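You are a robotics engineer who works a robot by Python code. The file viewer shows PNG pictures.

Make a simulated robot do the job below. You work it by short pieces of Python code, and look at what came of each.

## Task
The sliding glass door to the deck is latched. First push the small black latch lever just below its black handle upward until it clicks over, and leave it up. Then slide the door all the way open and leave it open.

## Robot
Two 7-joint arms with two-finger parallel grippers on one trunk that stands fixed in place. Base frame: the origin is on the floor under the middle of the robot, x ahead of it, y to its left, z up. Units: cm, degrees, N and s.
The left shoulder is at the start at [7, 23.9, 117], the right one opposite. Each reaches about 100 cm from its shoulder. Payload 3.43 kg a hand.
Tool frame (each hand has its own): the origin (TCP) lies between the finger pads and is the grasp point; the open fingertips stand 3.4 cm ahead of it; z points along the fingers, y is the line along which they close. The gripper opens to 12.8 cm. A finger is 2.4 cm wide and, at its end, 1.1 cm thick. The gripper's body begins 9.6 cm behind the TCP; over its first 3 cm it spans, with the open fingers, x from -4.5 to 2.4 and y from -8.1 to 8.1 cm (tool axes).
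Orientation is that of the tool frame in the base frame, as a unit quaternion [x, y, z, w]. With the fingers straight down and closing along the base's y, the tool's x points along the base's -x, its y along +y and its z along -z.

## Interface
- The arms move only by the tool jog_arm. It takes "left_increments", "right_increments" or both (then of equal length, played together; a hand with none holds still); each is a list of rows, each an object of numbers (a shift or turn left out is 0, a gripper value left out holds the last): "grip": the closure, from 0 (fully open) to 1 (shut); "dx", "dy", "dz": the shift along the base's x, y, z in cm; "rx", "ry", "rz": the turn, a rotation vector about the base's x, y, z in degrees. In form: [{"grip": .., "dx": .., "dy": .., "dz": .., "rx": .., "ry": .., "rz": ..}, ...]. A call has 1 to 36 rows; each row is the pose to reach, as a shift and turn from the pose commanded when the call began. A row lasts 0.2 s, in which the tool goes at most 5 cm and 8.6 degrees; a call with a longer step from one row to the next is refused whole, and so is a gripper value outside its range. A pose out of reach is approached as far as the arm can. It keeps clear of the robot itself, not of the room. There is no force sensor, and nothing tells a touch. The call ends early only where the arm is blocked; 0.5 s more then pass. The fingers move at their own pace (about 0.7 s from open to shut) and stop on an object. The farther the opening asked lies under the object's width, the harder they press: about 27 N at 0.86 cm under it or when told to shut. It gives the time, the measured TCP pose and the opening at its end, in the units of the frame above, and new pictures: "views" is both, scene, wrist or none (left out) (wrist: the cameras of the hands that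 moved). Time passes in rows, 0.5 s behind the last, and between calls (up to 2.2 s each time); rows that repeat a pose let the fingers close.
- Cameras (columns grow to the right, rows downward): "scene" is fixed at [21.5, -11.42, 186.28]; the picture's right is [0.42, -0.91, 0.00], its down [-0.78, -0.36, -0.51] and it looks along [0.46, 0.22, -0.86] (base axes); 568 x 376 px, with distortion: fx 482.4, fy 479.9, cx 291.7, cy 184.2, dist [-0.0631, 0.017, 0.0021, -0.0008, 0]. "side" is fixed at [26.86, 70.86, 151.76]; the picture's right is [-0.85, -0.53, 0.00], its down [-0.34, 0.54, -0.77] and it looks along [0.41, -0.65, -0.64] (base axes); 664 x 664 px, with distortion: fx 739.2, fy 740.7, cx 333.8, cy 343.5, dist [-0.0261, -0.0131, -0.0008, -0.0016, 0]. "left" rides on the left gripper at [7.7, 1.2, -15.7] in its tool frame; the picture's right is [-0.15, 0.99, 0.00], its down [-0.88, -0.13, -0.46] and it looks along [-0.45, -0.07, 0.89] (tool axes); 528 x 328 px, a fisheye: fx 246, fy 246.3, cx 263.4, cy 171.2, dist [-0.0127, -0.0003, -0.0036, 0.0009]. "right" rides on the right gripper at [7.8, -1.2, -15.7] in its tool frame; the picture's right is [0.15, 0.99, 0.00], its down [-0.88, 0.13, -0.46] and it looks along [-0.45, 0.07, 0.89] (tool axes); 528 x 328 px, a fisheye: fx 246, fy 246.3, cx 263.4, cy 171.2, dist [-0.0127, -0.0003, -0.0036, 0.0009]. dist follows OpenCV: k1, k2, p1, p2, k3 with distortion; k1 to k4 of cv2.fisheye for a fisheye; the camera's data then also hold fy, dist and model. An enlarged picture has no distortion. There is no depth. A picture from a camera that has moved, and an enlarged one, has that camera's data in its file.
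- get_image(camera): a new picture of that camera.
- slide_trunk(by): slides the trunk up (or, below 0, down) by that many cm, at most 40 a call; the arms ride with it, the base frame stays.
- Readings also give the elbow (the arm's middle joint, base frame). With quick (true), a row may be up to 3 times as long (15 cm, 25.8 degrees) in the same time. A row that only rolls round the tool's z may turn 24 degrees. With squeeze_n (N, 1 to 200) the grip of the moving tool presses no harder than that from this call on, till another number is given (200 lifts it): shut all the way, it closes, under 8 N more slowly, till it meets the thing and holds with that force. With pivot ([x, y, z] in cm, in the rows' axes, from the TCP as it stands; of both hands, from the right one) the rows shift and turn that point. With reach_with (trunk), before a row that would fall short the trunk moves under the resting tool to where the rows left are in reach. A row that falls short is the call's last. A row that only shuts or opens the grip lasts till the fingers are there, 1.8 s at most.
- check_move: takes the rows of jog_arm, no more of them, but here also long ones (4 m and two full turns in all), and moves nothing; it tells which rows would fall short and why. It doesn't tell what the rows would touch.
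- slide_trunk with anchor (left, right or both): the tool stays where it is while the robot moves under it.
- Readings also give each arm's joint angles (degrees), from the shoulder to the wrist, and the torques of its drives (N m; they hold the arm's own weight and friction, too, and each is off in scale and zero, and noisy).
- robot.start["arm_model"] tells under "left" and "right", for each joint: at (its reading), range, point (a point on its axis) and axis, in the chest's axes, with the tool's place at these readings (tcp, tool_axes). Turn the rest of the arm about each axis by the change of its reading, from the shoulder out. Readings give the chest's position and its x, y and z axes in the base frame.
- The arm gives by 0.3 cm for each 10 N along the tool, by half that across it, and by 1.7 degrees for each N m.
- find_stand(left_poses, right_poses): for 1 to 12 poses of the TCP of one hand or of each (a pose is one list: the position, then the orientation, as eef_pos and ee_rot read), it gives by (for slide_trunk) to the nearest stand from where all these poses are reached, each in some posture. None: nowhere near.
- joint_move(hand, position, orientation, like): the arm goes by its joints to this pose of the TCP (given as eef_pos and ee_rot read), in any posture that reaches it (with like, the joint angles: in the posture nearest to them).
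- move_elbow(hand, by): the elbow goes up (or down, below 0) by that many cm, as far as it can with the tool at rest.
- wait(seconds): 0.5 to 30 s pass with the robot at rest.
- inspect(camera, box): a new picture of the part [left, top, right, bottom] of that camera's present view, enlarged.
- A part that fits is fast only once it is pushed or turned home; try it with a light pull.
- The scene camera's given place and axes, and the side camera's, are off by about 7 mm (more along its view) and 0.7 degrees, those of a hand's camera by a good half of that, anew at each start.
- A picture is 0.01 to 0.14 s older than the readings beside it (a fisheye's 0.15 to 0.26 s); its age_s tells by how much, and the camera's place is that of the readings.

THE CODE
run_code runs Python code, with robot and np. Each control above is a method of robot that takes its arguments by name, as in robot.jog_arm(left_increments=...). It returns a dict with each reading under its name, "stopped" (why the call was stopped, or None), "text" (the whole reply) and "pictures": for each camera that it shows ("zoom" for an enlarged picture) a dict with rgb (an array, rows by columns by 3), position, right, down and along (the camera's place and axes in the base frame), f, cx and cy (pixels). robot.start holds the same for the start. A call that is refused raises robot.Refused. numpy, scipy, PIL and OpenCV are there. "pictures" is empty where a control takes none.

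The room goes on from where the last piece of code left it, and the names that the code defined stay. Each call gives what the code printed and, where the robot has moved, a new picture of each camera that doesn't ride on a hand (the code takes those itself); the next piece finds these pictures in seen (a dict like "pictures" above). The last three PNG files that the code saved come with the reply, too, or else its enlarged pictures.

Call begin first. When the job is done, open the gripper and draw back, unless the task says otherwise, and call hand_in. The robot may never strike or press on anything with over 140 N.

Request:
begin()

```text
The code runs in /workdir/runs/start0.
t: 0.0
left_eef_pos: [48.3, 35.62, 123.04]
left_ee_rot: [-0.001, 1.0, 0.0, 0.0]
left_width: 12.8
left_joint angles: [-16.7, 135.5, 33.4, 105.7, 133.8, -86.4, 34.7]
left_joint torques: [13.12, 12.64, 6.83, -5.86, -0.23, -0.04, 0.01]
left_elbow: [18.76, 52.48, 146.67]
right_eef_pos: [59.99, -5.22, 121.58]
right_ee_rot: [-0.001, 1.0, -0.001, -0.001]
right_width: 12.79
right_joint angles: [111.0, 17.1, -77.5, 81.4, -72.0, 110.6, -110.2]
right_joint torques: [24.24, 2.59, 8.95, 1.32, -0.19, 0.03, 0.21]
right_elbow: [45.79, -33.35, 132.66]
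trunk travel left (down, up): [-65.0, 29.0]
chest position: [0.5, 0.07, 116.85]
chest axes: [[1.0, 0.0, -0.0038], [0.0, 1.0, -0.0011], [0.0038, 0.0011, 1.0]]
at 0 s; pictures: scene, side
```

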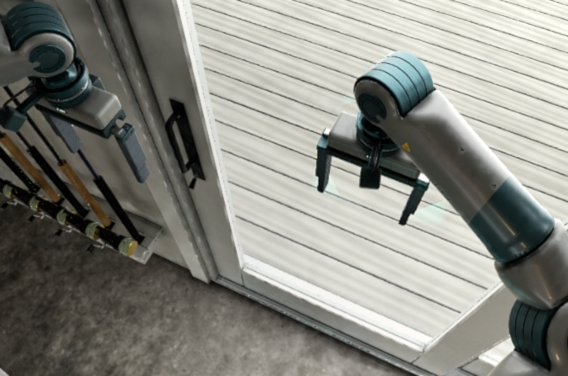

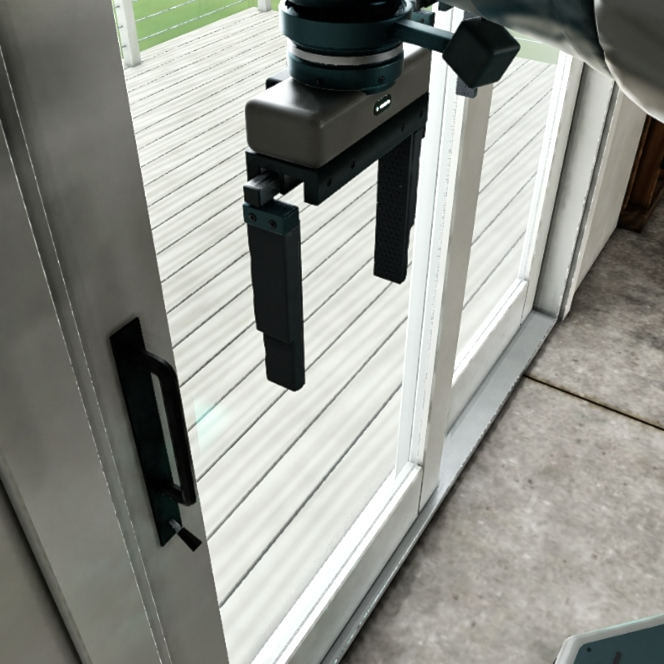

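```python
import json
print(robot.start.keys())
print(robot.start['arm_model'])
for k,v in robot.start['pictures'].items():
    print(k,{a:b for a,b in v.items() if a!='rgb'})
z1=robot.inspect(camera='scene',box=[140,80,240,200])
z2=robot.inspect(camera='side',box=[80,300,260,580])
print(z1['text']); print({a:b for a,b in z1['pictures']['zoom'].items() if a!='rgb'})
```

```text
dict_keys(['stopped', 'text', 't', 'left_eef_pos', 'left_ee_rot', 'left_width', 'left_joint angles', 'left_joint torques', 'left_elbow', 'right_eef_pos', 'right_ee_rot', 'right_width', 'right_joint angles', 'right_joint torques', 'right_elbow', 'trunk travel left (down, up)', 'chest position', 'chest axes', 'pictures', 'arm_model'])
{'left': {'at': [-16.73, 135.45, 33.41, 105.73, 133.77, -86.4, 34.74], 'range': [[-66.0, 170.0], [-23.0, 147.0], [-147.0, 147.0], [2.0, 144.0], [-164.0, 164.0], [-115.0, 115.0], [-172.0, 172.0]], 'point': [[6.56, 16.2, 0.08], [6.56, 23.82, 0.09], [9.16, 32.82, 8.88], [18.21, 52.56, 29.82], [28.5, 48.3, 31.47], [47.29, 35.3, 30.14], [47.33, 35.31, 24.64]], 'axis': [[0.0, -1.0, -0.0011], [0.9587, 0.0003, -0.2843], [-0.2026, -0.7008, -0.684], [0.3614, 0.5957, -0.7173], [-0.8211, 0.5678, 0.0578], [-0.569, -0.8223, -0.0052], [-0.007, -0.0015, 1.0]], 'slides': [False, False, False, False, False, False, False], 'tcp': [47.46, 35.33, 6.54], 'tool_axes': [[-1.0, -0.001, -0.007], [-0.001, 1.0, 0.0015], [0.007, 0.0015, -1.0]]}, 'right': {'at': [110.95, 17.09, -77.52, 81.37, -71.96, 110.58, -110.21], 'range': [[-66.0, 170.0], [-23.0, 147.0], [-147.0, 147.0], [2.0, 144.0], [-164.0, 164.0], [-115.0, 115.0], [-172.0, 172.0]], 'point': [[6.56, -16.46, 0.04], [6.56, -24.07, 0.03], [18.02, -27.85, 4.47], [45.36, -33.63, 15.81], [51.61, -25.58, 20.59], [58.96, -5.48, 28.7], [58.99, -5.47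, 23.2]], 'axis': [[0.0, -1.0, -0.0011], [0.3611, 0.001, -0.9325], [0.8913, -0.2942, 0.3449], [-0.4118, -0.2075, 0.8873], [0.3211, 0.8782, 0.3545], [-0.9384, 0.3454, -0.0056], [0.0064, 0.0011, -1.0]], 'slides': [False, False, False, False, False, False, False], 'tcp': [59.11, -5.45, 5.1], 'tool_axes': [[-1.0, 0.0, -0.0064], [0.0, 1.0, 0.0011], [0.0064, 0.0011, -1.0]]}}
scene {'position': array([ 21.5 , -11.42, 186.28]), 'right': array([ 0.4231, -0.9061,  0.    ]), 'down': array([-0.7785, -0.3636, -0.5116]), 'along': array([ 0.4636,  0.2165, -0.8592]), 'f': 482.4, 'cx': 291.7, 'cy': 184.2, 'fy': 479.9, 'dist': array([-0.0631,  0.017 ,  0.0021, -0.0008,  0.    ]), 'model': 'radial', 'age_s': 0.076}
right {'position': array([ 52.32,  -6.38, 137.32]), 'right': array([-1.449e-01,  9.894e-01, -5.000e-04]), 'down': array([0.8805, 0.1292, 0.456 ]), 'along': array([ 0.4513,  0.0656, -0.89  ]), 'f': 246.0, 'cx': 263.4, 'cy': 171.2, 'fy': 246.3, 'dist': array([-0.0127, -0.0003, -0.0036,  0.0009]), 'model': 'fisheye', 'age_s': 0.231}
left {'position': array([ 40.61,  36.8 , 138.71]), 'right': array([ 0.1464,  0.9893, -0.002 ]), 'down': array([ 0.8807, -0.1294,  0.4557]), 'along': array([ 0.4504, -0.0684, -0.8902]), 'f': 246.0, 'cx': 263.4, 'cy': 171.2, 'fy': 246.3, 'dist': array([-0.0127, -0.0003, -0.0036,  0.0009]), 'model': 'fisheye', 'age_s': 0.205}
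side {'position': array([ 26.86,  70.86, 151.76]), 'right': array([-0.8479, -0.5301,  0.    ]), 'down': array([-0.3383,  0.5412, -0.7698]), 'along': array([ 0.4081, -0.6528, -0.6383]), 'f': 739.2, 'cx': 333.8, 'cy': 343.5, 'fy': 740.7, 'dist': array([-0.0261, -0.0131, -0.0008, -0.0016,  0.    ]), 'model': 'radial', 'age_s': 0.079}
3.09 times; it has an f, cx and cy of its own
{'position': array([ 21.5 , -11.42, 186.28]), 'right': array([ 0.4231, -0.9061,  0.    ]), 'down': array([-0.7785, -0.3636, -0.5116]), 'along': array([ 0.4636,  0.2165, -0.8592]), 'f': 1491.4, 'cx': 600.5, 'cy': 327.4, 'age_s': 0.076}
at 0 s; pictures: 002_zoom.png, 003_zoom.png
```

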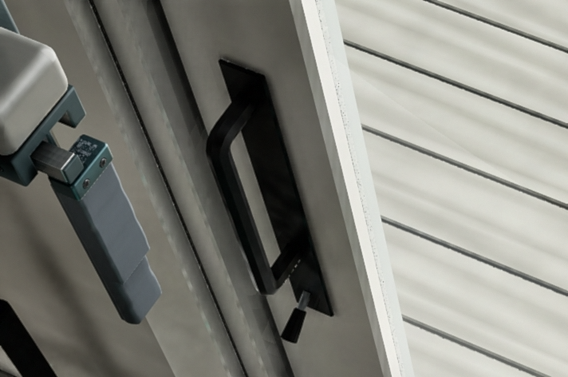

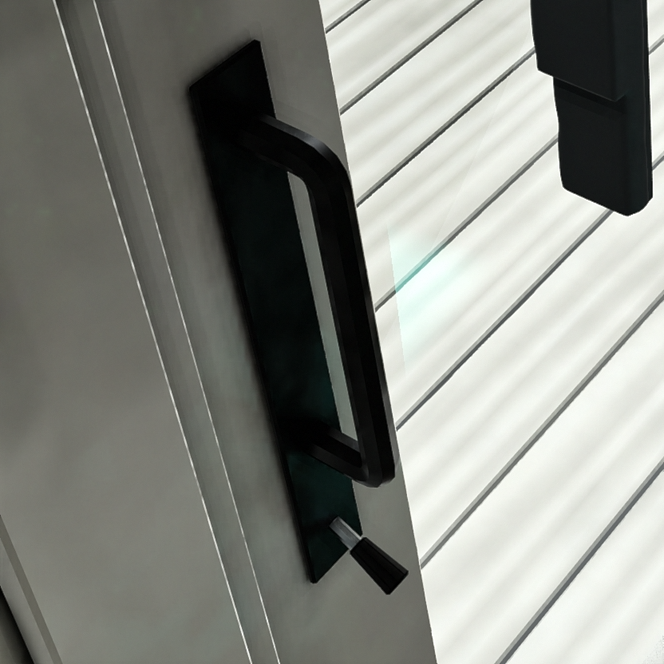

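```python
import cv2
from PIL import Image, ImageDraw
from scipy.spatial.transform import Rotation as Rot
np.set_printoptions(precision=2,suppress=True)
def ray(p,u,v):
    f=p['f'];fy=p.get('fy',f)
    K=np.array([[f,0,p['cx']],[0,fy,p['cy']],[0,0,1.]])
    pt=np.array([[[u,v]]],float)
    if 'dist' in p and p.get('model')=='fisheye':
        x,y=cv2.fisheye.undistortPoints(pt,K,np.array(p['dist'],float))[0,0]
    elif 'dist' in p:
        x,y=cv2.undistortPoints(pt,K,np.array(p['dist'],float))[0,0]
    else:
        x,y=(u-p['cx'])/f,(v-p['cy'])/fy
    d=np.array(p['right'])*x+np.array(p['down'])*y+np.array(p['along'])
    return np.array(p['position'],float),d/np.linalg.norm(d)
def proj(p,P):
    f=p['f'];fy=p.get('fy',f)
    K=np.array([[f,0,p['cx']],[0,fy,p['cy']],[0,0,1.]])
    d=np.array(P,float)-p['position']
    c=np.array([[[d@p['right'],d@p['down'],d@p['along']]]])
    if 'dist' in p and p.get('model')=='fisheye':
        return cv2.fisheye.projectPoints(c,np.zeros(3),np.zeros(3),K,np.array(p['dist'],float))[0][0,0]
    return cv2.projectPoints(c,np.zeros(3),np.zeros(3),K,np.array(p.get('dist',np.zeros(5)),float))[0][0,0]
def tri(*rs):
    A=np.zeros((3,3));b=np.zeros(3)
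    for o,d in rs:
        M=np.eye(3)-np.outer(d,d);A+=M;b+=M@o
    P=np.linalg.solve(A,b)
    return P,[round(float(np.linalg.norm(np.cross(P-o,d))),2) for o,d in rs]
def hit(r,ax,val):
    o,d=r;return o+d*(val-o[ax])/d[ax]
def save(p,name,scale=1):
    im=Image.fromarray(np.asarray(p['rgb']).astype(np.uint8))
    if scale!=1: im=im.resize((int(im.width*scale),int(im.height*scale)),Image.LANCZOS)
    im.save(name)
a=z1['pictures']['zoom'];b=z2['pictures']['zoom']
pts={'plate TL':((220,59),(189,89)),'plate TR':((265,75),(259,40)),'plate BR':((332,316),(362,535)),'knob tip':((289,339),(397,584)),'lever base':((305,295),(336,523)),'knob root':((299,311),(357,545)),'handle top corner':((213,145),(332,165)),'handle bot corner':((267,289),(380,478))}
for k,(p,q) in pts.items(): print(k,tri(ray(a,*p),ray(b,*q)))
S=robot.start['pictures']
for uv in [(243,285),(415,363),(212,281),(243,268),(423,350),(500,285)]: print(uv,hit(ray(S['scene'],*uv),2,0), hit(ray(S['scene'],*uv),2,3))
save(S['left'],'l.png',2);save(S['right'],'r.png',2);save(S['scene'],'s.png',2)
```

```text
plate TL (array([ 70.07,  38.89, 111.  ]), [0.07, 0.07])
plate TR (array([ 69.98,  35.37, 111.09]), [0.16, 0.16])
plate BR (array([69.81, 35.7 , 80.73]), [0.22, 0.22])
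knob tip (array([66.04, 37.38, 81.58]), [0.22, 0.22])
lever base (array([69.33, 37.36, 83.79]), [0.1, 0.1])
knob root (array([68.16, 37.39, 82.98]), [0.12, 0.12])
handle top corner (array([ 65.29,  37.12, 108.24]), [0.17, 0.17])
handle bot corner (array([65.7 , 37.41, 89.73]), [0.18, 0.18])
(243, 285) [71.01 33.21  0.  ] [70.22 32.49  3.  ]
(415, 363) [ 71.1  -38.83   0.  ] [ 70.3  -38.38   3.  ]
(212, 281) [67.19 45.3   0.  ] [66.45 44.38  3.  ]
(243, 268) [77.41 36.6   0.  ] [76.51 35.82  3.  ]
(423, 350) [ 76.88 -40.11   0.  ] [ 75.99 -39.64   3.  ]
(500, 285) [114.56 -61.01   0.  ] [113.06 -60.21   3.  ]
at 0 s; pictures: l.png, r.png, s.png
```

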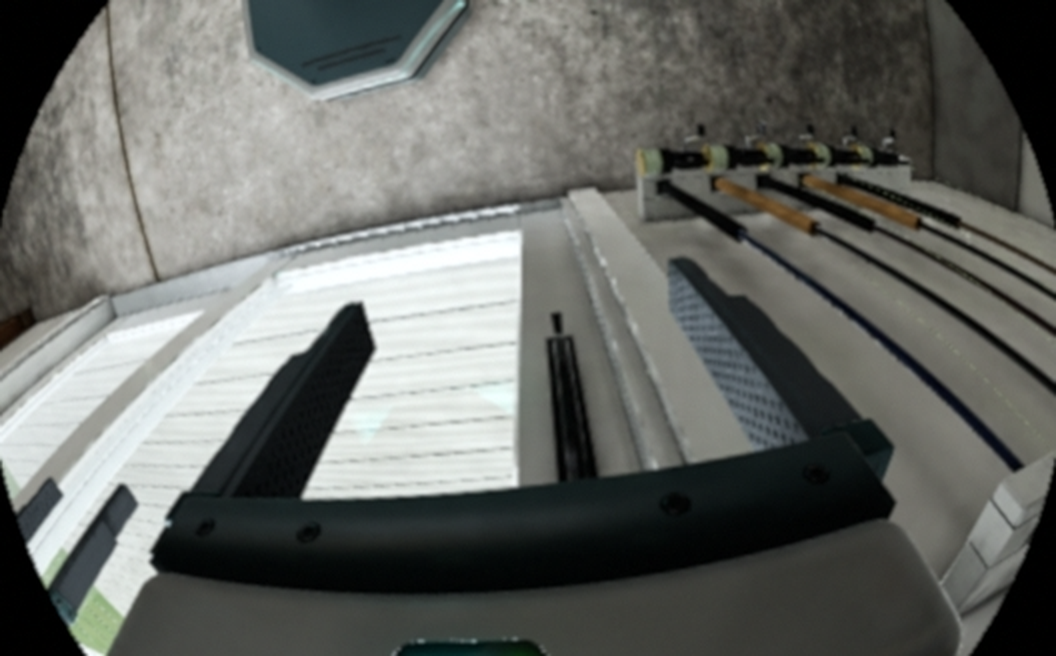

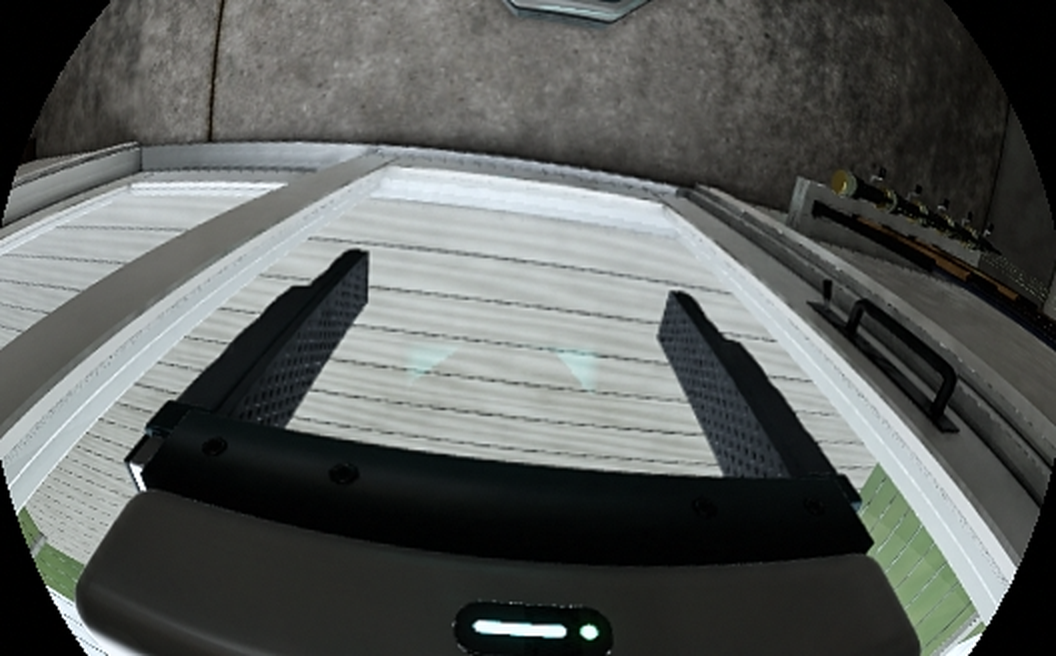

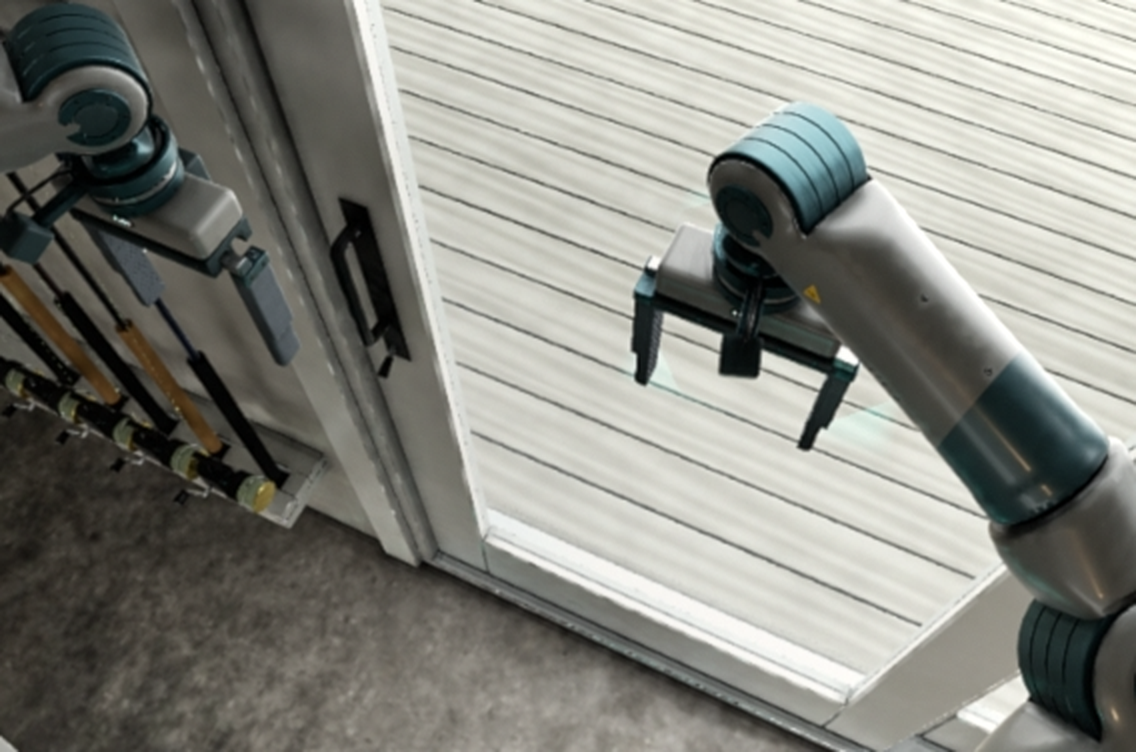

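```python
from scipy.optimize import least_squares
AM=robot.start['arm_model']
last=robot.start
def fk(h,q,chest=None):
    m=AM[h];R=np.eye(3);t=np.zeros(3);P=[]
    for i in range(7):
        p=np.array(m['point'][i]);ax=np.array(m['axis'][i]);ax=ax/np.linalg.norm(ax)
        P.append(R@p+t)
        Ri=Rot.from_rotvec(ax*np.radians(q[i]-m['at'][i])).as_matrix()
        t=R@(p-Ri@p)+t;R=R@Ri
    c=np.array(last['chest position'] if chest is None else chest);C=np.array(last['chest axes']).T
    return C@(R@np.array(m['tcp'])+t)+c, C@R@np.array(m['tool_axes']).T, np.array([C@p+c for p in P])
for h in ['left','right']:
    print(fk(h,last[h+'_joint angles'])[:2])
def ik(h,pos,R,q0,chest=None,w=0.01):
    rg=np.array(AM[h]['range'])
    def f(q):
        p,Rq,_=fk(h,q,chest)
        return np.r_[p-pos,np.degrees(Rot.from_matrix(Rq@R.T).as_rotvec())*0.5,w*(q-q0)]
    r=least_squares(f,np.clip(q0,rg[:,0]+3,rg[:,1]-3),bounds=(rg[:,0]+2,rg[:,1]-2))
    return r.x,np.linalg.norm(r.fun[:6])
RA=np.array([[0,0,1],[0,-1,0],[1,0,0.]])
RB=np.array([[0,0,1],[0,1,0],[-1,0,0.]])
rng=np.random.default_rng(0)
for nm,R in [('A',RA),('B',RB)]:
    for i in range(6):
        q0=np.array(last['left_joint angles']) if i==0 else rng.uniform(*np.array(AM['left']['range']).T)
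        q,e=ik('left',np.array([58,37.4,82]),R,q0)
        print(nm,q.round(0),round(e,2),fk('left',q)[2][3])
qA=Rot.from_matrix(RA).as_quat();qB=Rot.from_matrix(RB).as_quat()
for q in (qA,qB):
    print(robot.find_stand(left_poses=[[64,37.4,79,*q],[64,37.4,86,*q]])['text'])
    print(robot.find_stand(left_poses=[[65.5,y,99,*q] for y in (37,20,0,-20,-35,-45)])['text'])
    print(robot.find_stand(right_poses=[[65.5,y,99,*q] for y in (37,20,0,-20,-35,-45)])['text'])
```

```text
(array([ 47.99,  35.39, 123.21]), array([[-1., -0.,  0.],
       [-0.,  1.,  0.],
       [-0.,  0., -1.]]))
(array([ 59.63,  -5.39, 121.79]), array([[-1.,  0.,  0.],
       [-0.,  1., -0.],
       [-0., -0., -1.]]))
A [-64. 128.  -0. 128. -44. -76. -29.] 11.06 [ 31.94  57.87 125.39]
A [  35.   19. -127.    4.  115.   90. -161.] 24.04 [28.95 35.62 81.83]
A [  70.  -20.  133.  117. -150.  113. -123.] 0.06 [ 45.04  11.52 101.07]
A [  69.  -21.  131.  117. -148.  112. -122.] 0.04 [ 44.5   10.84 100.34]
A [-12.  14.  10. 117.  27. -16. 170.] 0.07 [ 1.24 34.87 75.76]
A [ -12.   12.   12.  117. -148.   17.  -16.] 0.03 [ 1.46 33.69 75.44]
B [-12.  11.  14. 117.  37. -19. -23.] 0.06 [ 1.66 32.47 75.14]
B [ -14.   24.    6.  116. -162.   13. -170.] 2.55 [ 0.92 41.67 78.26]
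B [ -14.   24.    6.  116. -162.   13. -170.] 2.55 [ 0.94 41.67 78.26]
B [ -14.   24.    6.  116. -162.   13. -170.] 2.55 [ 0.94 41.7  78.28]
B [ -14.   24.    6.  116. -162.   13. -170.] 2.55 [ 0.94 41.71 78.28]
B [  7. -21.  49. 117.  61. -56. -73.] 0.08 [14.22 10.84 76.59]
by: 0.0
by: None
by: None
by: 0.0
by: None
by: None
at 0 s; pictures: scene, side
```

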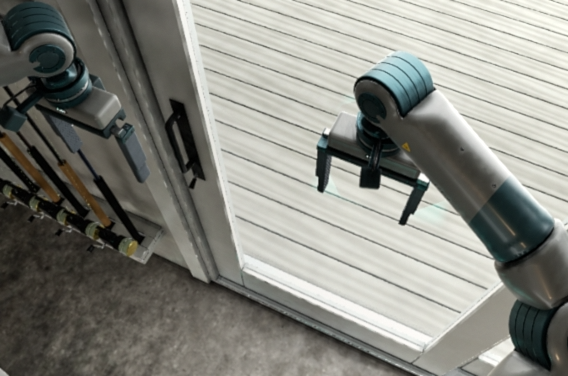

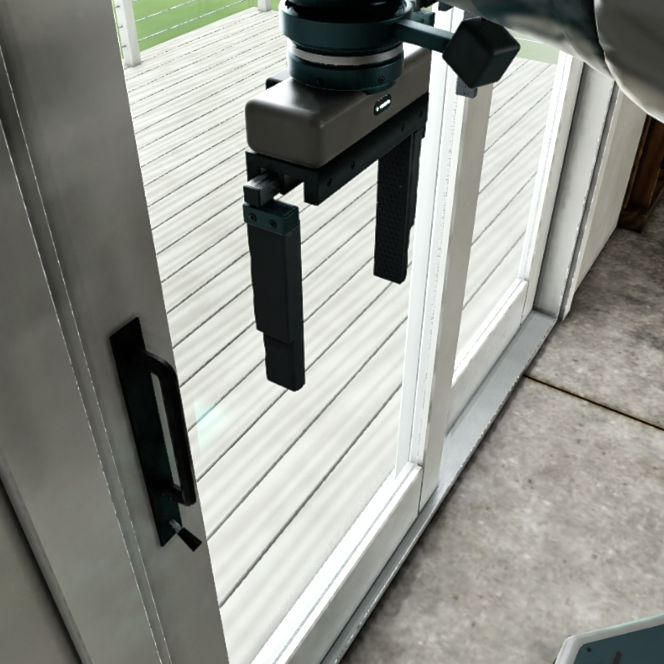

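```python
def pose(h): return np.array(last[h+'_eef_pos']),Rot.from_quat(last[h+'_ee_rot']).as_matrix()
def row(dp,rv,grip=None):
    r=dict(dx=float(dp[0]),dy=float(dp[1]),dz=float(dp[2]),rx=float(rv[0]),ry=float(rv[1]),rz=float(rv[2]))
    if grip is not None:r['grip']=float(grip)
    return r
def rows_to(h,wps,step=3.,astep=6.,grip=None,start=None):
    p0,R0=pose(h) if start is None else start
    pc,Rc=p0,R0;rows=[]
    for p,R in wps:
        p=np.array(p,float);R=Rc if R is None else R
        rv=Rot.from_matrix(R@Rc.T).as_rotvec()
        n=max(1,int(np.ceil(max(np.linalg.norm(p-pc)/step,np.degrees(np.linalg.norm(rv))/astep))))
        for i in range(1,n+1):
            Ri=Rot.from_rotvec(rv*i/n).as_matrix()@Rc
            rows.append(row(pc+(p-pc)*i/n-p0,np.degrees(Rot.from_matrix(Ri@R0.T).as_rotvec()),grip))
        pc,Rc=p,R
    return rows
def chk(h,wps,step=15,astep=25):
    r=robot.check_move(**{h+'_increments':rows_to(h,wps,step,astep)});print(r['text']);return r
def Rz(a):return Rot.from_euler('z',a,degrees=True).as_matrix()
def Ry(a):return Rot.from_euler('y',a,degrees=True).as_matrix()
def Rx(a):return Rot.from_euler('x',a,degrees=True).as_matrix()
print('B');chk('left',[([55,37,100],RB),([55,37,82],RB)])
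print('B->A +');chk('left',[([55,37,100],RB),([55,37,82],RB),([55,37,82],Rx(90)@RB),([55,37,82],RA)])
print('B->A -');chk('left',[([55,37,100],RB),([55,37,82],RB),([55,37,82],Rx(-90)@RB),([55,37,82],RA)])
print('right back');chk('right',[([42,-30,118],None)])
```

```text
B
left hand would fall short: row 3, 4, 5, 6 (row 3: joint 4 at its end (1 is at the shoulder); short by 4.9 cm and 18.0 degrees; another posture of the arm reaches the last pose; with reach_with the robot looks for a place from which the rows are in reach)
B->A +
left hand would fall short: row 3, 4, 5, 6, 7, 8, 9, 10, 11, 12, 13, 14 (row 3: joint 4 at its end (1 is at the shoulder); short by 4.9 cm and 18.0 degrees; another posture of the arm reaches the last pose; with reach_with the robot looks for a place from which the rows are in reach)
B->A -
left hand would fall short: row 3, 4, 5, 6, 7, 8, 9, 10, 11, 12, 13, 14 (row 3: joint 4 at its end (1 is at the shoulder); short by 4.9 cm and 18.0 degrees; another posture of the arm reaches the last pose; with reach_with the robot looks for a place from which the rows are in reach)
right back
every row is in reach
at 0 s; pictures: scene, side
```

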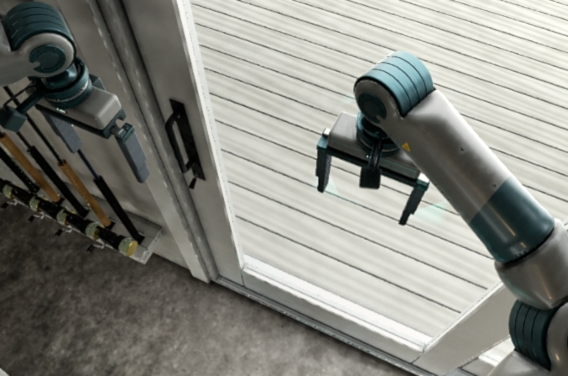

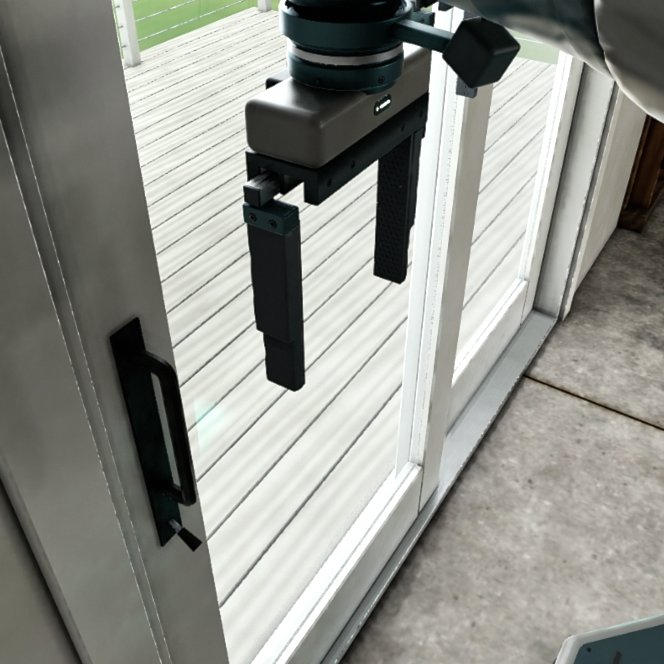

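```python
def path_report(h,q0,q1,n=21):
    out=[]
    for s in np.linspace(0,1,n):
        p,R,P=fk(h,q0+(q1-q0)*s)
        c=[p+R@np.array(v) for v in [(0,7.5,3.4),(0,-7.5,3.4),(9,0,-15),(-4.5,8,-10),(-4.5,-8,-10)]]
        out.append(np.r_[p,max(x[0] for x in c),P[3],P[5]])
    return np.array(out)
q0=np.array(last['left_joint angles'])
for nm,R in [('A',RA),('B',RB)]:
    sols=[]
    for i in range(60):
        qs=rng.uniform(*np.array(AM['left']['range']).T)*0.7
        q,e=ik('left',np.array([50,37.4,80]),R,qs,w=0.002)
        if e<0.1:
            pr=path_report('left',q0,q)
            sols.append((np.abs(q-q0).sum(),q,pr))
    sols.sort(key=lambda s:s[0])
    for d,q,pr in sols[:10]: print(nm,round(d),q.round(0),'elbow',pr[-1,4:7].round(0),'maxx',pr[:,3].max().round(1),'y',pr[:,1].min().round(),pr[:,1].max().round())
```

```text
A 313 [-26.  27.   2. 122. 128.  13.  77.] elbow [-7. 43. 81.] maxx 60.7 y 35.0 41.0
A 344 [-26.  33.  -4. 122. 116.  19.  91.] elbow [-6. 47. 83.] maxx 62.0 y 35.0 42.0
A 351 [-26.  35.  -5. 122. 114.  21.  94.] elbow [-5. 48. 84.] maxx 62.3 y 35.0 42.0
A 357 [-11. -15.  39. 122.  71. -44. 110.] elbow [ 1. 15. 75.] maxx 57.8 y 35.0 49.0
A 358 [-10. -16.  40. 122.  71. -45. 109.] elbow [ 2. 14. 75.] maxx 57.6 y 35.0 49.0
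A 362 [-17.  -6.  30. 122.  70. -32. 117.] elbow [-3. 21. 75.] maxx 59.1 y 35.0 48.0
A 362 [ -7. -19.  45. 122.  71. -51. 107.] elbow [ 4. 12. 76.] maxx 57.0 y 35.0 50.0
A 363 [ -7. -19.  46. 122.  71. -51. 107.] elbow [ 4. 12. 76.] maxx 56.9 y 35.0 50.0
A 365 [ -5. -21.  49. 122.  71. -54. 105.] elbow [ 6. 11. 76.] maxx 56.5 y 35.0 50.0
A 365 [ -5. -21.  49. 122.  71. -54. 105.] elbow [ 6. 11. 76.] maxx 56.5 y 35.0 50.0
B 379 [-18.  -5.  28. 122.  70. -30. -62.] elbow [-3. 22. 75.] maxx 58.5 y 35.0 48.0
B 379 [-18.  -5.  28. 122.  70. -30. -62.] elbow [-3. 22. 75.] maxx 58.5 y 35.0 48.0
B 383 [-13. -13.  37. 122.  71. -41. -69.] elbow [ 0. 16. 75.] maxx 58.0 y 35.0 49.0
B 387 [-21.   3.  21. 122.  65. -21. -53.] elbow [-6. 27. 76.] maxx 59.0 y 35.0 48.0
B 388 [-22.   4.  20. 122.  64. -19. -51.] elbow [-6. 28. 76.] maxx 59.1 y 35.0 48.0
B 389 [-22.   4.  20. 122.  63. -19. -50.] elbow [-6. 28. 76.] maxx 59.1 y 35.0 48.0
B 393 [-26.  19.   8. 122.  -8.  -8.  29.] elbow [-7. 38. 79.] maxx 60.6 y 35.0 57.0
B 393 [-24.  11.  14. 122.  48. -11. -31.] elbow [-7. 33. 77.] maxx 59.5 y 35.0 50.0
B 394 [-25.  18.   8. 122.  -1.  -8.  21.] elbow [-7. 38. 79.] maxx 60.0 y 35.0 56.0
B 394 [-25.  18.   9. 122.   2.  -8.  18.] elbow [-7. 38. 79.] maxx 59.7 y 35.0 56.0
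at 0 s; pictures: none, as the robot has not moved
```

```python
def brief(r):
    global last
    last=r
    print('stopped:',r['stopped'],'t',r['t'])
    for h in ['left','right']:
        print(h,np.array(r[h+'_eef_pos']),np.round(r[h+'_ee_rot'],3).tolist(),'w',r[h+'_width'],'q',np.round(r[h+'_joint angles']).tolist(),'elbow',np.round(r[h+'_elbow']),'tq',r[h+'_joint torques'])
    return r
def go(h,wps,step=3.,astep=6.,grip=None,**kw):
    rows=rows_to(h,wps,step,astep,grip)
    assert len(rows)<=36,len(rows)
    return brief(robot.jog_arm(**{h+'_increments':rows},**kw))
go('right',[([45,-30,118],None)])
go('left',[([43,36,121],None)])
q0=np.array(last['left_joint angles'])
q1,e=ik('left',np.array([48,37.4,80]),RA,np.array([-26,30,0,122,125,15,80.]))
print(q1,e);print(path_report('left',q0,q1,11))
```

```text
stopped: None t 3.2
left [ 48.42  35.47 122.98] [-0.001, 1.0, 0.0, -0.001] w 12.8 q [-17.0, 136.0, 34.0, 106.0, 134.0, -87.0, 35.0] elbow [ 19.  53. 147.] tq [12.77, 12.45, 6.86, -6.05, -0.21, -0.07, 0.01]
right [ 44.94 -30.3  118.17] [-0.001, 1.0, -0.001, -0.001] w 12.79 q [120.0, 57.0, -85.0, 118.0, -60.0, 108.0, -113.0] elbow [ 29. -58. 130.] tq [15.47, -4.21, 8.53, -0.01, -0.13, 0.15, 0.27]
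stopped: None t 4.9
left [ 42.57  36.05 121.26] [-0.001, 1.0, 0.0, -0.001] w 12.8 q [-10.0, 130.0, 31.0, 116.0, 133.0, -86.0, 39.0] elbow [ 15.  55. 145.] tq [10.37, 13.84, 6.56, -6.11, -0.15, -0.12, -0.03]
right [ 44.93 -30.3  118.17] [-0.001, 1.0, -0.001, -0.001] w 12.79 q [120.0, 57.0, -85.0, 118.0, -60.0, 108.0, -113.0] elbow [ 29. -58. 130.] tq [15.15, -4.06, 8.32, -0.06, -0.19, 0.04, 0.24]
[-29.08  26.72   2.57 122.98 123.31  12.35  81.06] 0.004838625514576911
[[ 42.15  35.89 121.43  46.64  14.44  55.33 144.95  42.11  35.89 145.03]
 [ 44.66  36.2  116.73  49.39  14.21  60.1  138.52  42.88  42.2  139.48]
 [ 46.9   36.17 112.43  51.57  13.36  63.65 131.4   42.96  47.37 132.83]
 [ 48.87  36.06 108.49  53.07  11.89  65.85 123.85  42.32  51.18 125.39]
 [ 50.5   36.07 104.78  55.36   9.83  66.62 116.17  40.97  53.51 117.52]
 [ 51.72  36.3  101.14  57.45   7.25  65.94 108.64  38.98  54.28 109.58]
 [ 52.43  36.73  97.39  58.66   4.25  63.84 101.53  36.45  53.49 101.93]
 [ 52.5   37.27  93.42  58.77   0.97  60.37  95.1   33.53  51.24  94.89]
 [ 51.82  37.72  89.17  57.63  -2.43  55.66  89.56  30.42  47.66  88.75]
 [ 50.33  37.86  84.65  55.16  -5.77  49.87  85.11  27.31  42.96  83.74]
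 [ 48.    37.4   80.    51.4   -8.86  43.2   81.86  24.4   37.39  80.01]]
at 5 s; pictures: scene, side
```

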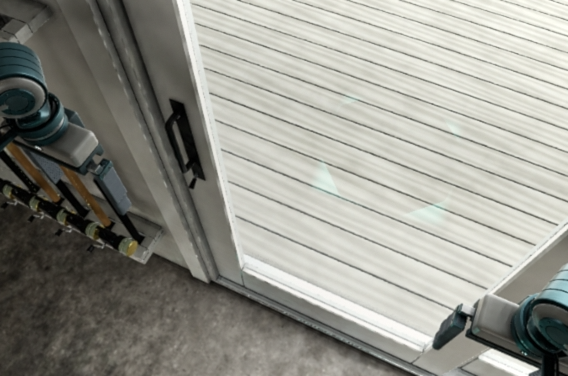

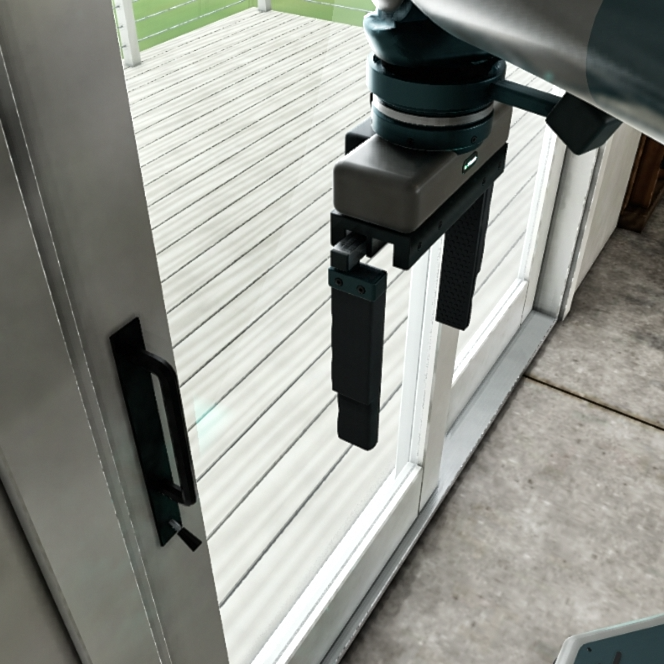

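```python
r=brief(robot.joint_move(hand='left',position=[48,37.4,80],orientation=qA.tolist(),like=q1.tolist()))
r=brief(robot.jog_arm(left_increments=[{'grip':1}],views='wrist'))
L0=r['pictures']['left'];save(L0,'l.png',2)
```

```text
Traceback (most recent call last):
  File "code7", line 2, in <module>
    r=brief(robot.joint_move(hand='left',position=[48,37.4,80],orientation=qA.tolist(),like=q1.tolist()))
            ~~~~~~~~~~~~~~~~^^^^^^^^^^^^^^^^^^^^^^^^^^^^^^^^^^^^^^^^^^^^^^^^^^^^^^^^^^^^^^^^^^^^^^^^^^^^
Refused: it found no way there; nothing moved
at 5 s; pictures: scene, side
```

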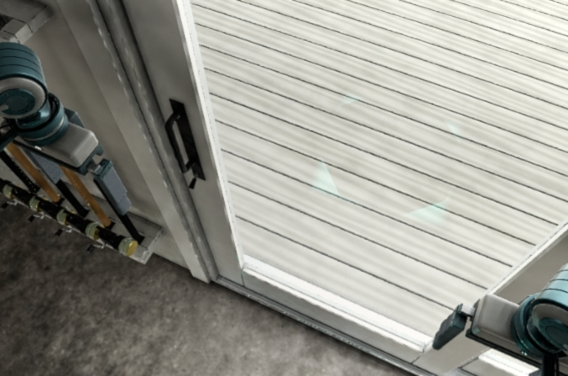

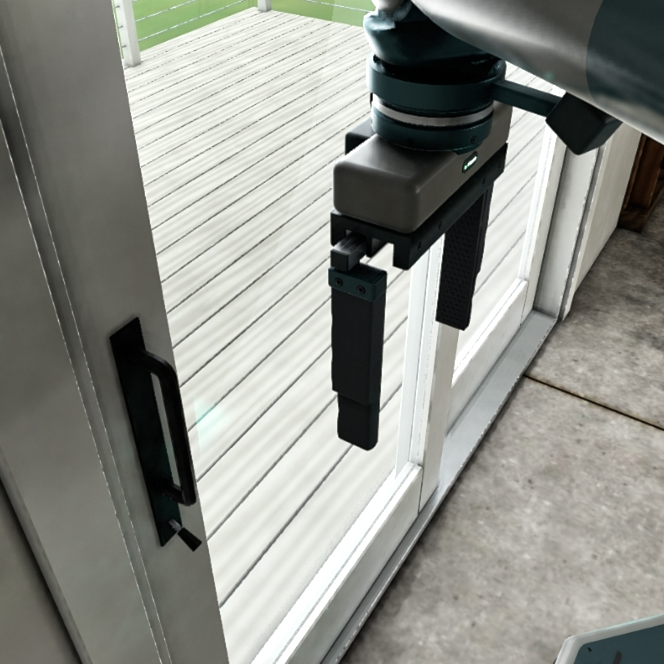

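```python
wps=[fk('left',q0+(q1-q0)*s)[:2] for s in np.linspace(0,1,11)[1:]]
chk('left',wps)
for x,z in [(48,80),(52,80),(55,80),(55,85)]:
    print(x,z,robot.find_stand(left_poses=[[x,37.4,z,*qA]])['text'])
```

```text
every row is in reach
48 80 by: 0.0
52 80 by: 0.0
55 80 by: 0.0
55 85 by: 0.0
at 5 s; pictures: scene, side
```

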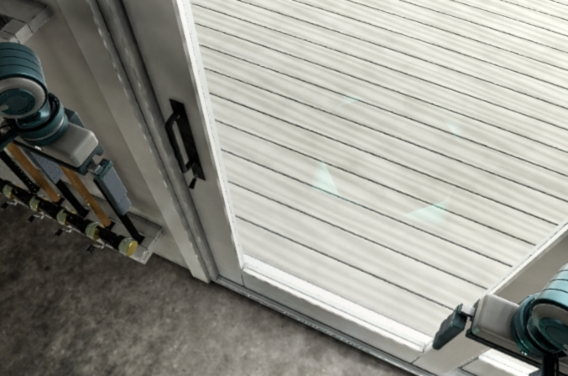

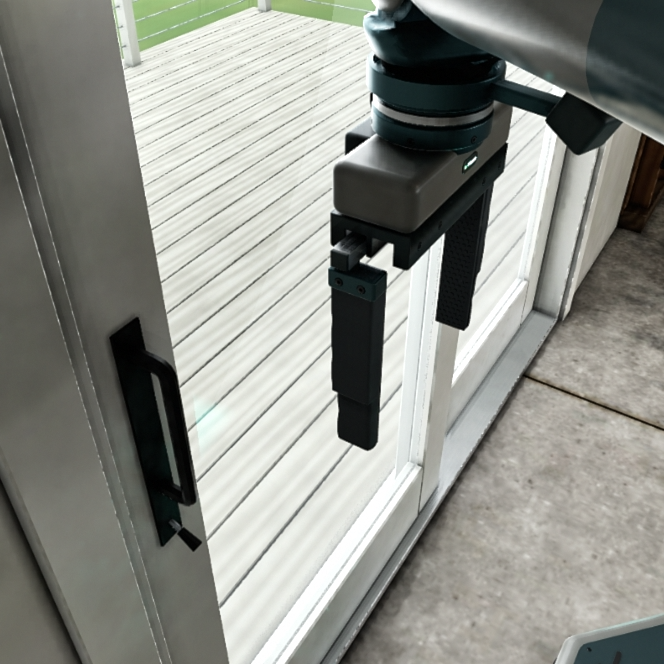

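```python
r=go('left',wps[:5],step=3,astep=7,grip=1)
```

```text
stopped: None t 8.4
left [ 51.92  36.44 100.92] [-0.406, 0.719, -0.562, 0.058] w 0.02 q [-20.0, 78.0, 18.0, 120.0, 126.0, -38.0, 61.0] elbow [  7.  66. 108.] tq [6.59, 20.29, 9.54, 1.43, 0.2, 0.75, 0.08]
right [ 44.87 -30.2  118.17] [-0.001, 1.0, -0.001, -0.001] w 12.79 q [120.0, 57.0, -85.0, 118.0, -60.0, 108.0, -113.0] elbow [ 29. -58. 130.] tq [14.69, -5.13, 8.2, -0.11, -0.28, 0.04, 0.22]
at 8 s; pictures: scene, side
```

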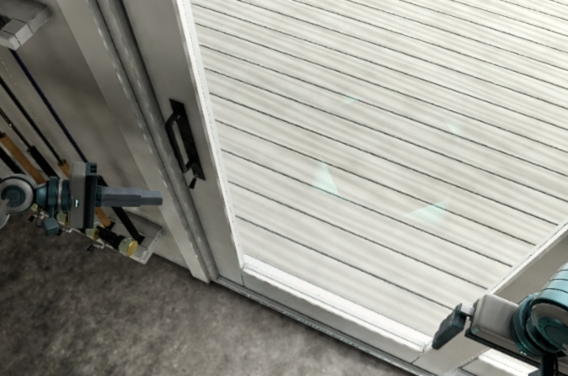

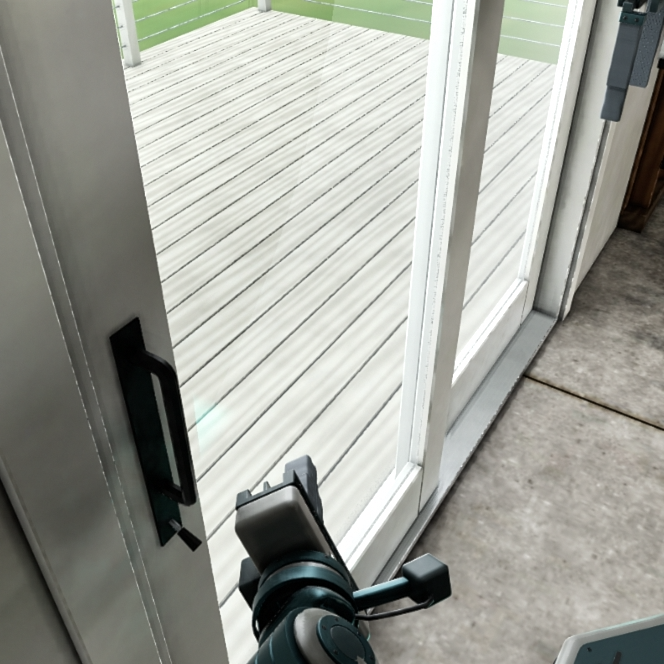

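```python
r=go('left',wps[5:8]+[([54,37.4,82],RA)],step=3,astep=7,grip=1)
robot.wait(seconds=0.5)
L0=robot.get_image(camera='left')['pictures']['left'];save(L0,'l.png',2)
```

```text
stopped: None t 12.0
left [54.05 37.36 82.16] [0.707, 0.001, 0.708, 0.003] w 0.02 q [-20.0, 32.0, -4.0, 121.0, 134.0, 20.0, 75.0] elbow [-2. 47. 82.] tq [2.69, 11.1, 4.62, 7.2, -0.5, -0.25, -0.02]
right [ 44.94 -30.41 118.07] [-0.001, 1.0, -0.001, -0.001] w 12.79 q [120.0, 57.0, -85.0, 118.0, -60.0, 108.0, -113.0] elbow [ 30. -58. 130.] tq [15.5, -4.62, 8.15, -0.06, -0.21, -0.02, 0.19]
at 13 s; pictures: scene, side, l.png
```

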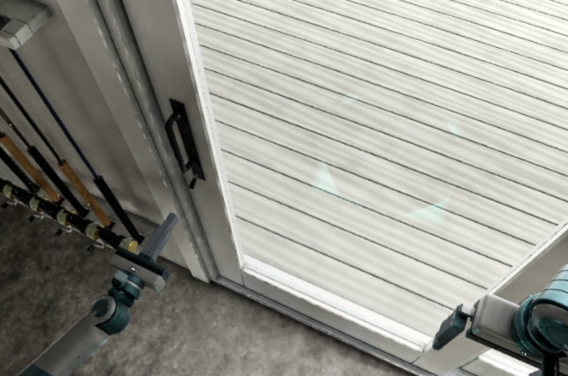

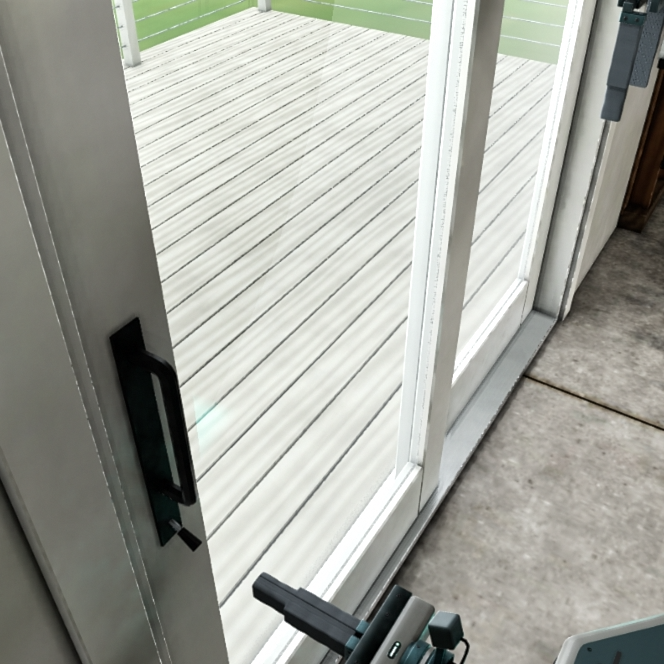

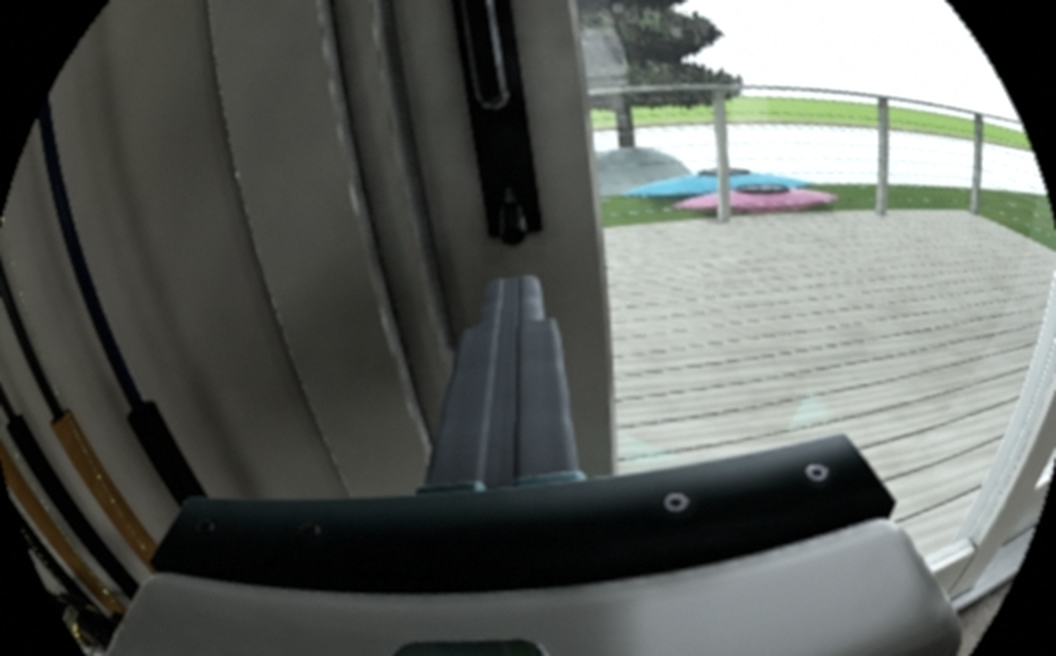

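```python
Lz0=robot.inspect(camera='left',box=[216,40,296,160])['pictures']['zoom']
r=go('left',[([60,37.4,78.5],RA)],step=1.5)
brief(robot.wait(seconds=0.5))
Lz=robot.inspect(camera='left',box=[216,40,296,160])['pictures']['zoom']
Sc=robot.inspect(camera='scene',box=[150,155,240,225])['pictures']['zoom']
Sd=robot.inspect(camera='side',box=[140,480,280,620])['pictures']['zoom']
def mark(p,Ps,name,scale=1,gamma=0.7):
    im=Image.fromarray((255*(np.asarray(p['rgb'])/255.)**gamma).astype(np.uint8))
    if scale!=1: im=im.resize((int(im.width*scale),int(im.height*scale)),Image.LANCZOS)
    d=ImageDraw.Draw(im)
    for P in Ps:
        u,v=(proj(p,P)+0.5)*scale-0.5;d.ellipse([u-1.5,v-1.5,u+1.5,v+1.5],fill=(255,0,0))
    im.save(name)
def tips(h,w=0):
    p,R=pose(h);return [p+R@np.array([sx*1.2,sy*(w/2+1.1),3.4]) for sx in(-1,1) for sy in (-1,1)]
lev=[[66.04,37.38,81.58],[69.33,37.36,83.79],[68.16,37.39,82.98],[69.81,35.7,80.73],[69.81,39.1,80.73]]
mark(Lz,tips('left')+lev,'a.png');mark(Sc,tips('left')+lev,'b.png');mark(Sd,tips('left')+lev,'c.png')
```

```text
stopped: None t 14.7
left [59.89 37.4  78.53] [0.707, 0.003, 0.707, -0.001] w 0.02 q [-11.0, 28.0, -6.0, 110.0, 131.0, 15.0, 75.0] elbow [ 3. 44. 79.] tq [5.94, 10.88, 4.46, 7.1, -0.44, -0.24, 0.01]
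right [ 44.94 -30.42 118.07] [-0.001, 1.0, 0.0, -0.001] w 12.79 q [120.0, 57.0, -85.0, 118.0, -60.0, 108.0, -113.0] elbow [ 30. -58. 130.] tq [15.08, -5.05, 8.25, -0.32, -0.26, 0.02, 0.26]
stopped: None t 15.2
left [59.89 37.4  78.52] [0.707, 0.003, 0.707, -0.001] w 0.02 q [-11.0, 28.0, -6.0, 110.0, 131.0, 15.0, 75.0] elbow [ 3. 44. 79.] tq [5.31, 10.77, 4.75, 7.3, -0.51, -0.33, 0.02]
right [ 44.94 -30.41 118.07] [-0.001, 1.0, 0.0, -0.001] w 12.79 q [120.0, 57.0, -85.0, 118.0, -60.0, 108.0, -113.0] elbow [ 30. -58. 130.] tq [15.15, -4.96, 8.34, -0.25, -0.21, 0.05, 0.21]
at 15 s; pictures: scene, side, a.png, b.png, c.png
```

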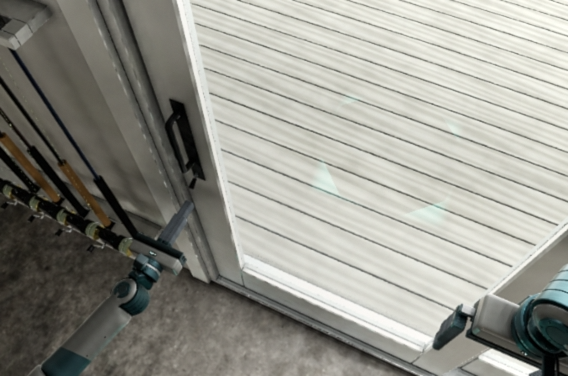

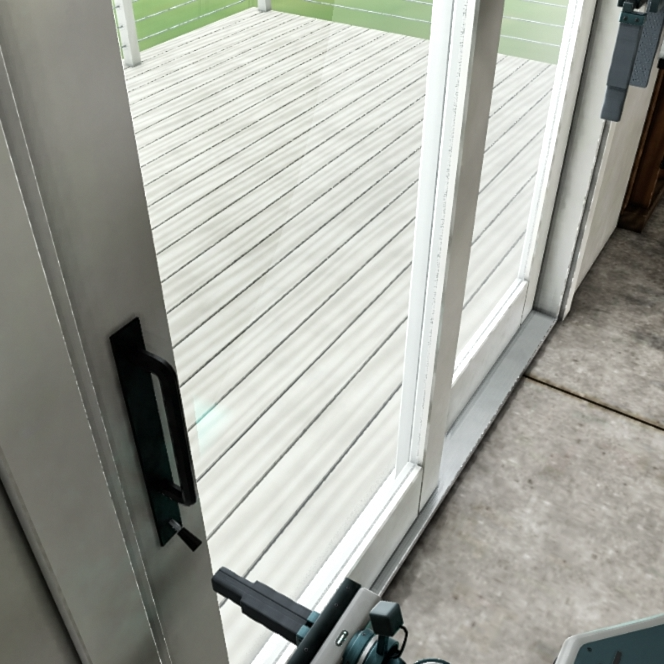

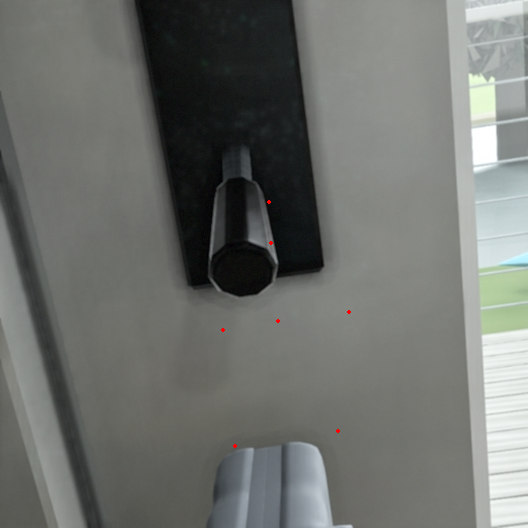

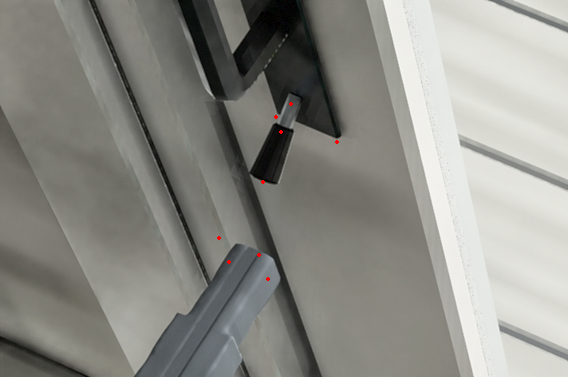

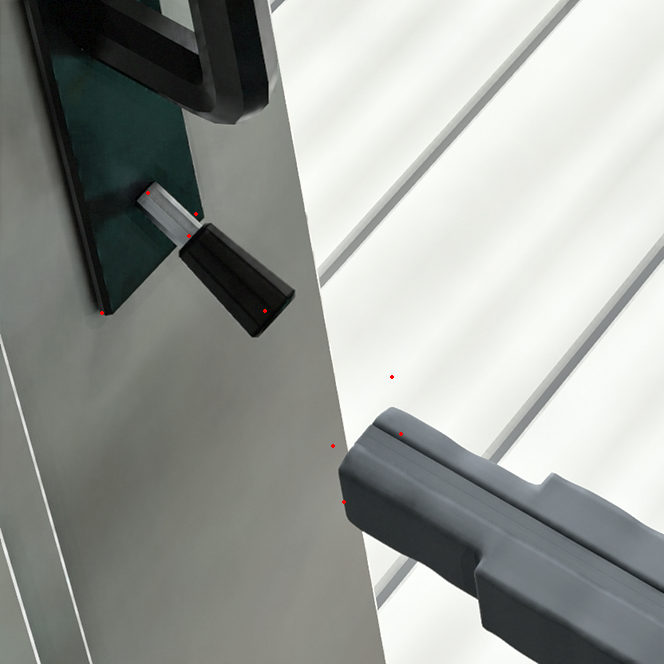

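```python
ft,e=tri(ray(Sc,256,249),ray(Sd,366,428));print('tip top mid by fixed',ft,e,'true',pose('left')[0]+[3.4,0,1.2])
kn,e=tri(ray(Sc,263,178),ray(Sd,275,313));print('knob',kn,e)
lb,e=tri(ray(Sc,294,97),ray(Sd,146,193));print('base',lb,e)
print('hand cam tip',hit(ray(Lz,268,445),0,63.3))
for x in (65.5,66,66.5,67): print('knob',hit(ray(Lz,243,268),0,x))
for x in (69.5,70,70.5): print('base',hit(ray(Lz,236,155),0,x),hit(ray(Lz,188,287),0,x),hit(ray(Lz,324,268),0,x))
mark(Lz0,lev,'a.png')
```

```text
tip top mid by fixed [63.8  37.14 78.46] [0.22, 0.22] true [63.29 37.4  79.72]
knob [65.95 37.35 81.74] [0.2, 0.2]
base [69.54 37.38 83.8 ] [0.15, 0.15]
hand cam tip [63.3  37.82 79.63]
knob [65.5  37.93 82.91]
knob [66.   37.97 82.83]
knob [66.5  38.01 82.76]
knob [67.   38.06 82.68]
base [69.5  37.99 84.94] [69.5  39.76 82.02] [69.5  36.21 81.99]
base [70.   38.03 84.91] [70.   39.83 81.94] [70.   36.22 81.91]
base [70.5  38.07 84.89] [70.5  39.91 81.86] [70.5  36.22 81.83]
at 15 s; pictures: a.png
```

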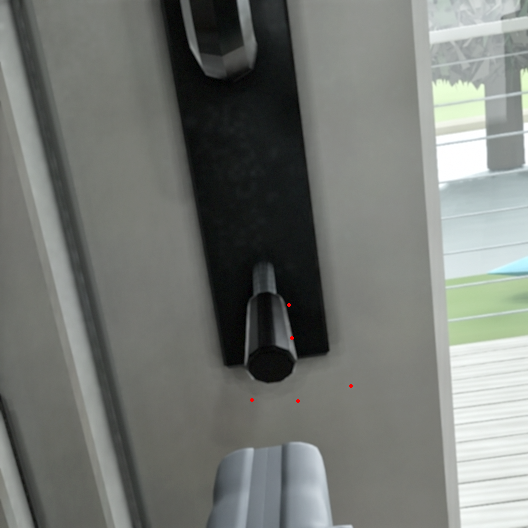

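```python
def look3():
    global Lz,Sc,Sd
    Lz=robot.inspect(camera='left',box=[206,60,306,180])['pictures']['zoom']
    Sc=robot.inspect(camera='scene',box=[150,145,240,215])['pictures']['zoom']
    Sd=robot.inspect(camera='side',box=[130,460,260,590])['pictures']['zoom']
    mark(Lz,[],'a.png');mark(Sc,[],'b.png');mark(Sd,[],'c.png')
r=go('left',[([61,37.55,80],RA),([63.6,37.55,80],RA)],step=0.7)
look3()
```

```text
stopped: None t 17.0
left [63.72 37.5  80.  ] [0.709, -0.002, 0.705, -0.001] w 0.02 q [-5.0, 32.0, -10.0, 107.0, 135.0, 18.0, 74.0] elbow [ 7. 46. 80.] tq [8.25, 11.82, 5.07, 7.26, -0.49, -0.24, -0.02]
right [ 44.96 -30.41 118.06] [-0.001, 1.0, 0.0, -0.001] w 12.79 q [120.0, 57.0, -85.0, 118.0, -60.0, 108.0, -113.0] elbow [ 30. -58. 130.] tq [15.45, -4.26, 8.18, 0.09, -0.16, 0.01, 0.26]
at 17 s; pictures: scene, side, a.png, b.png, c.png
```

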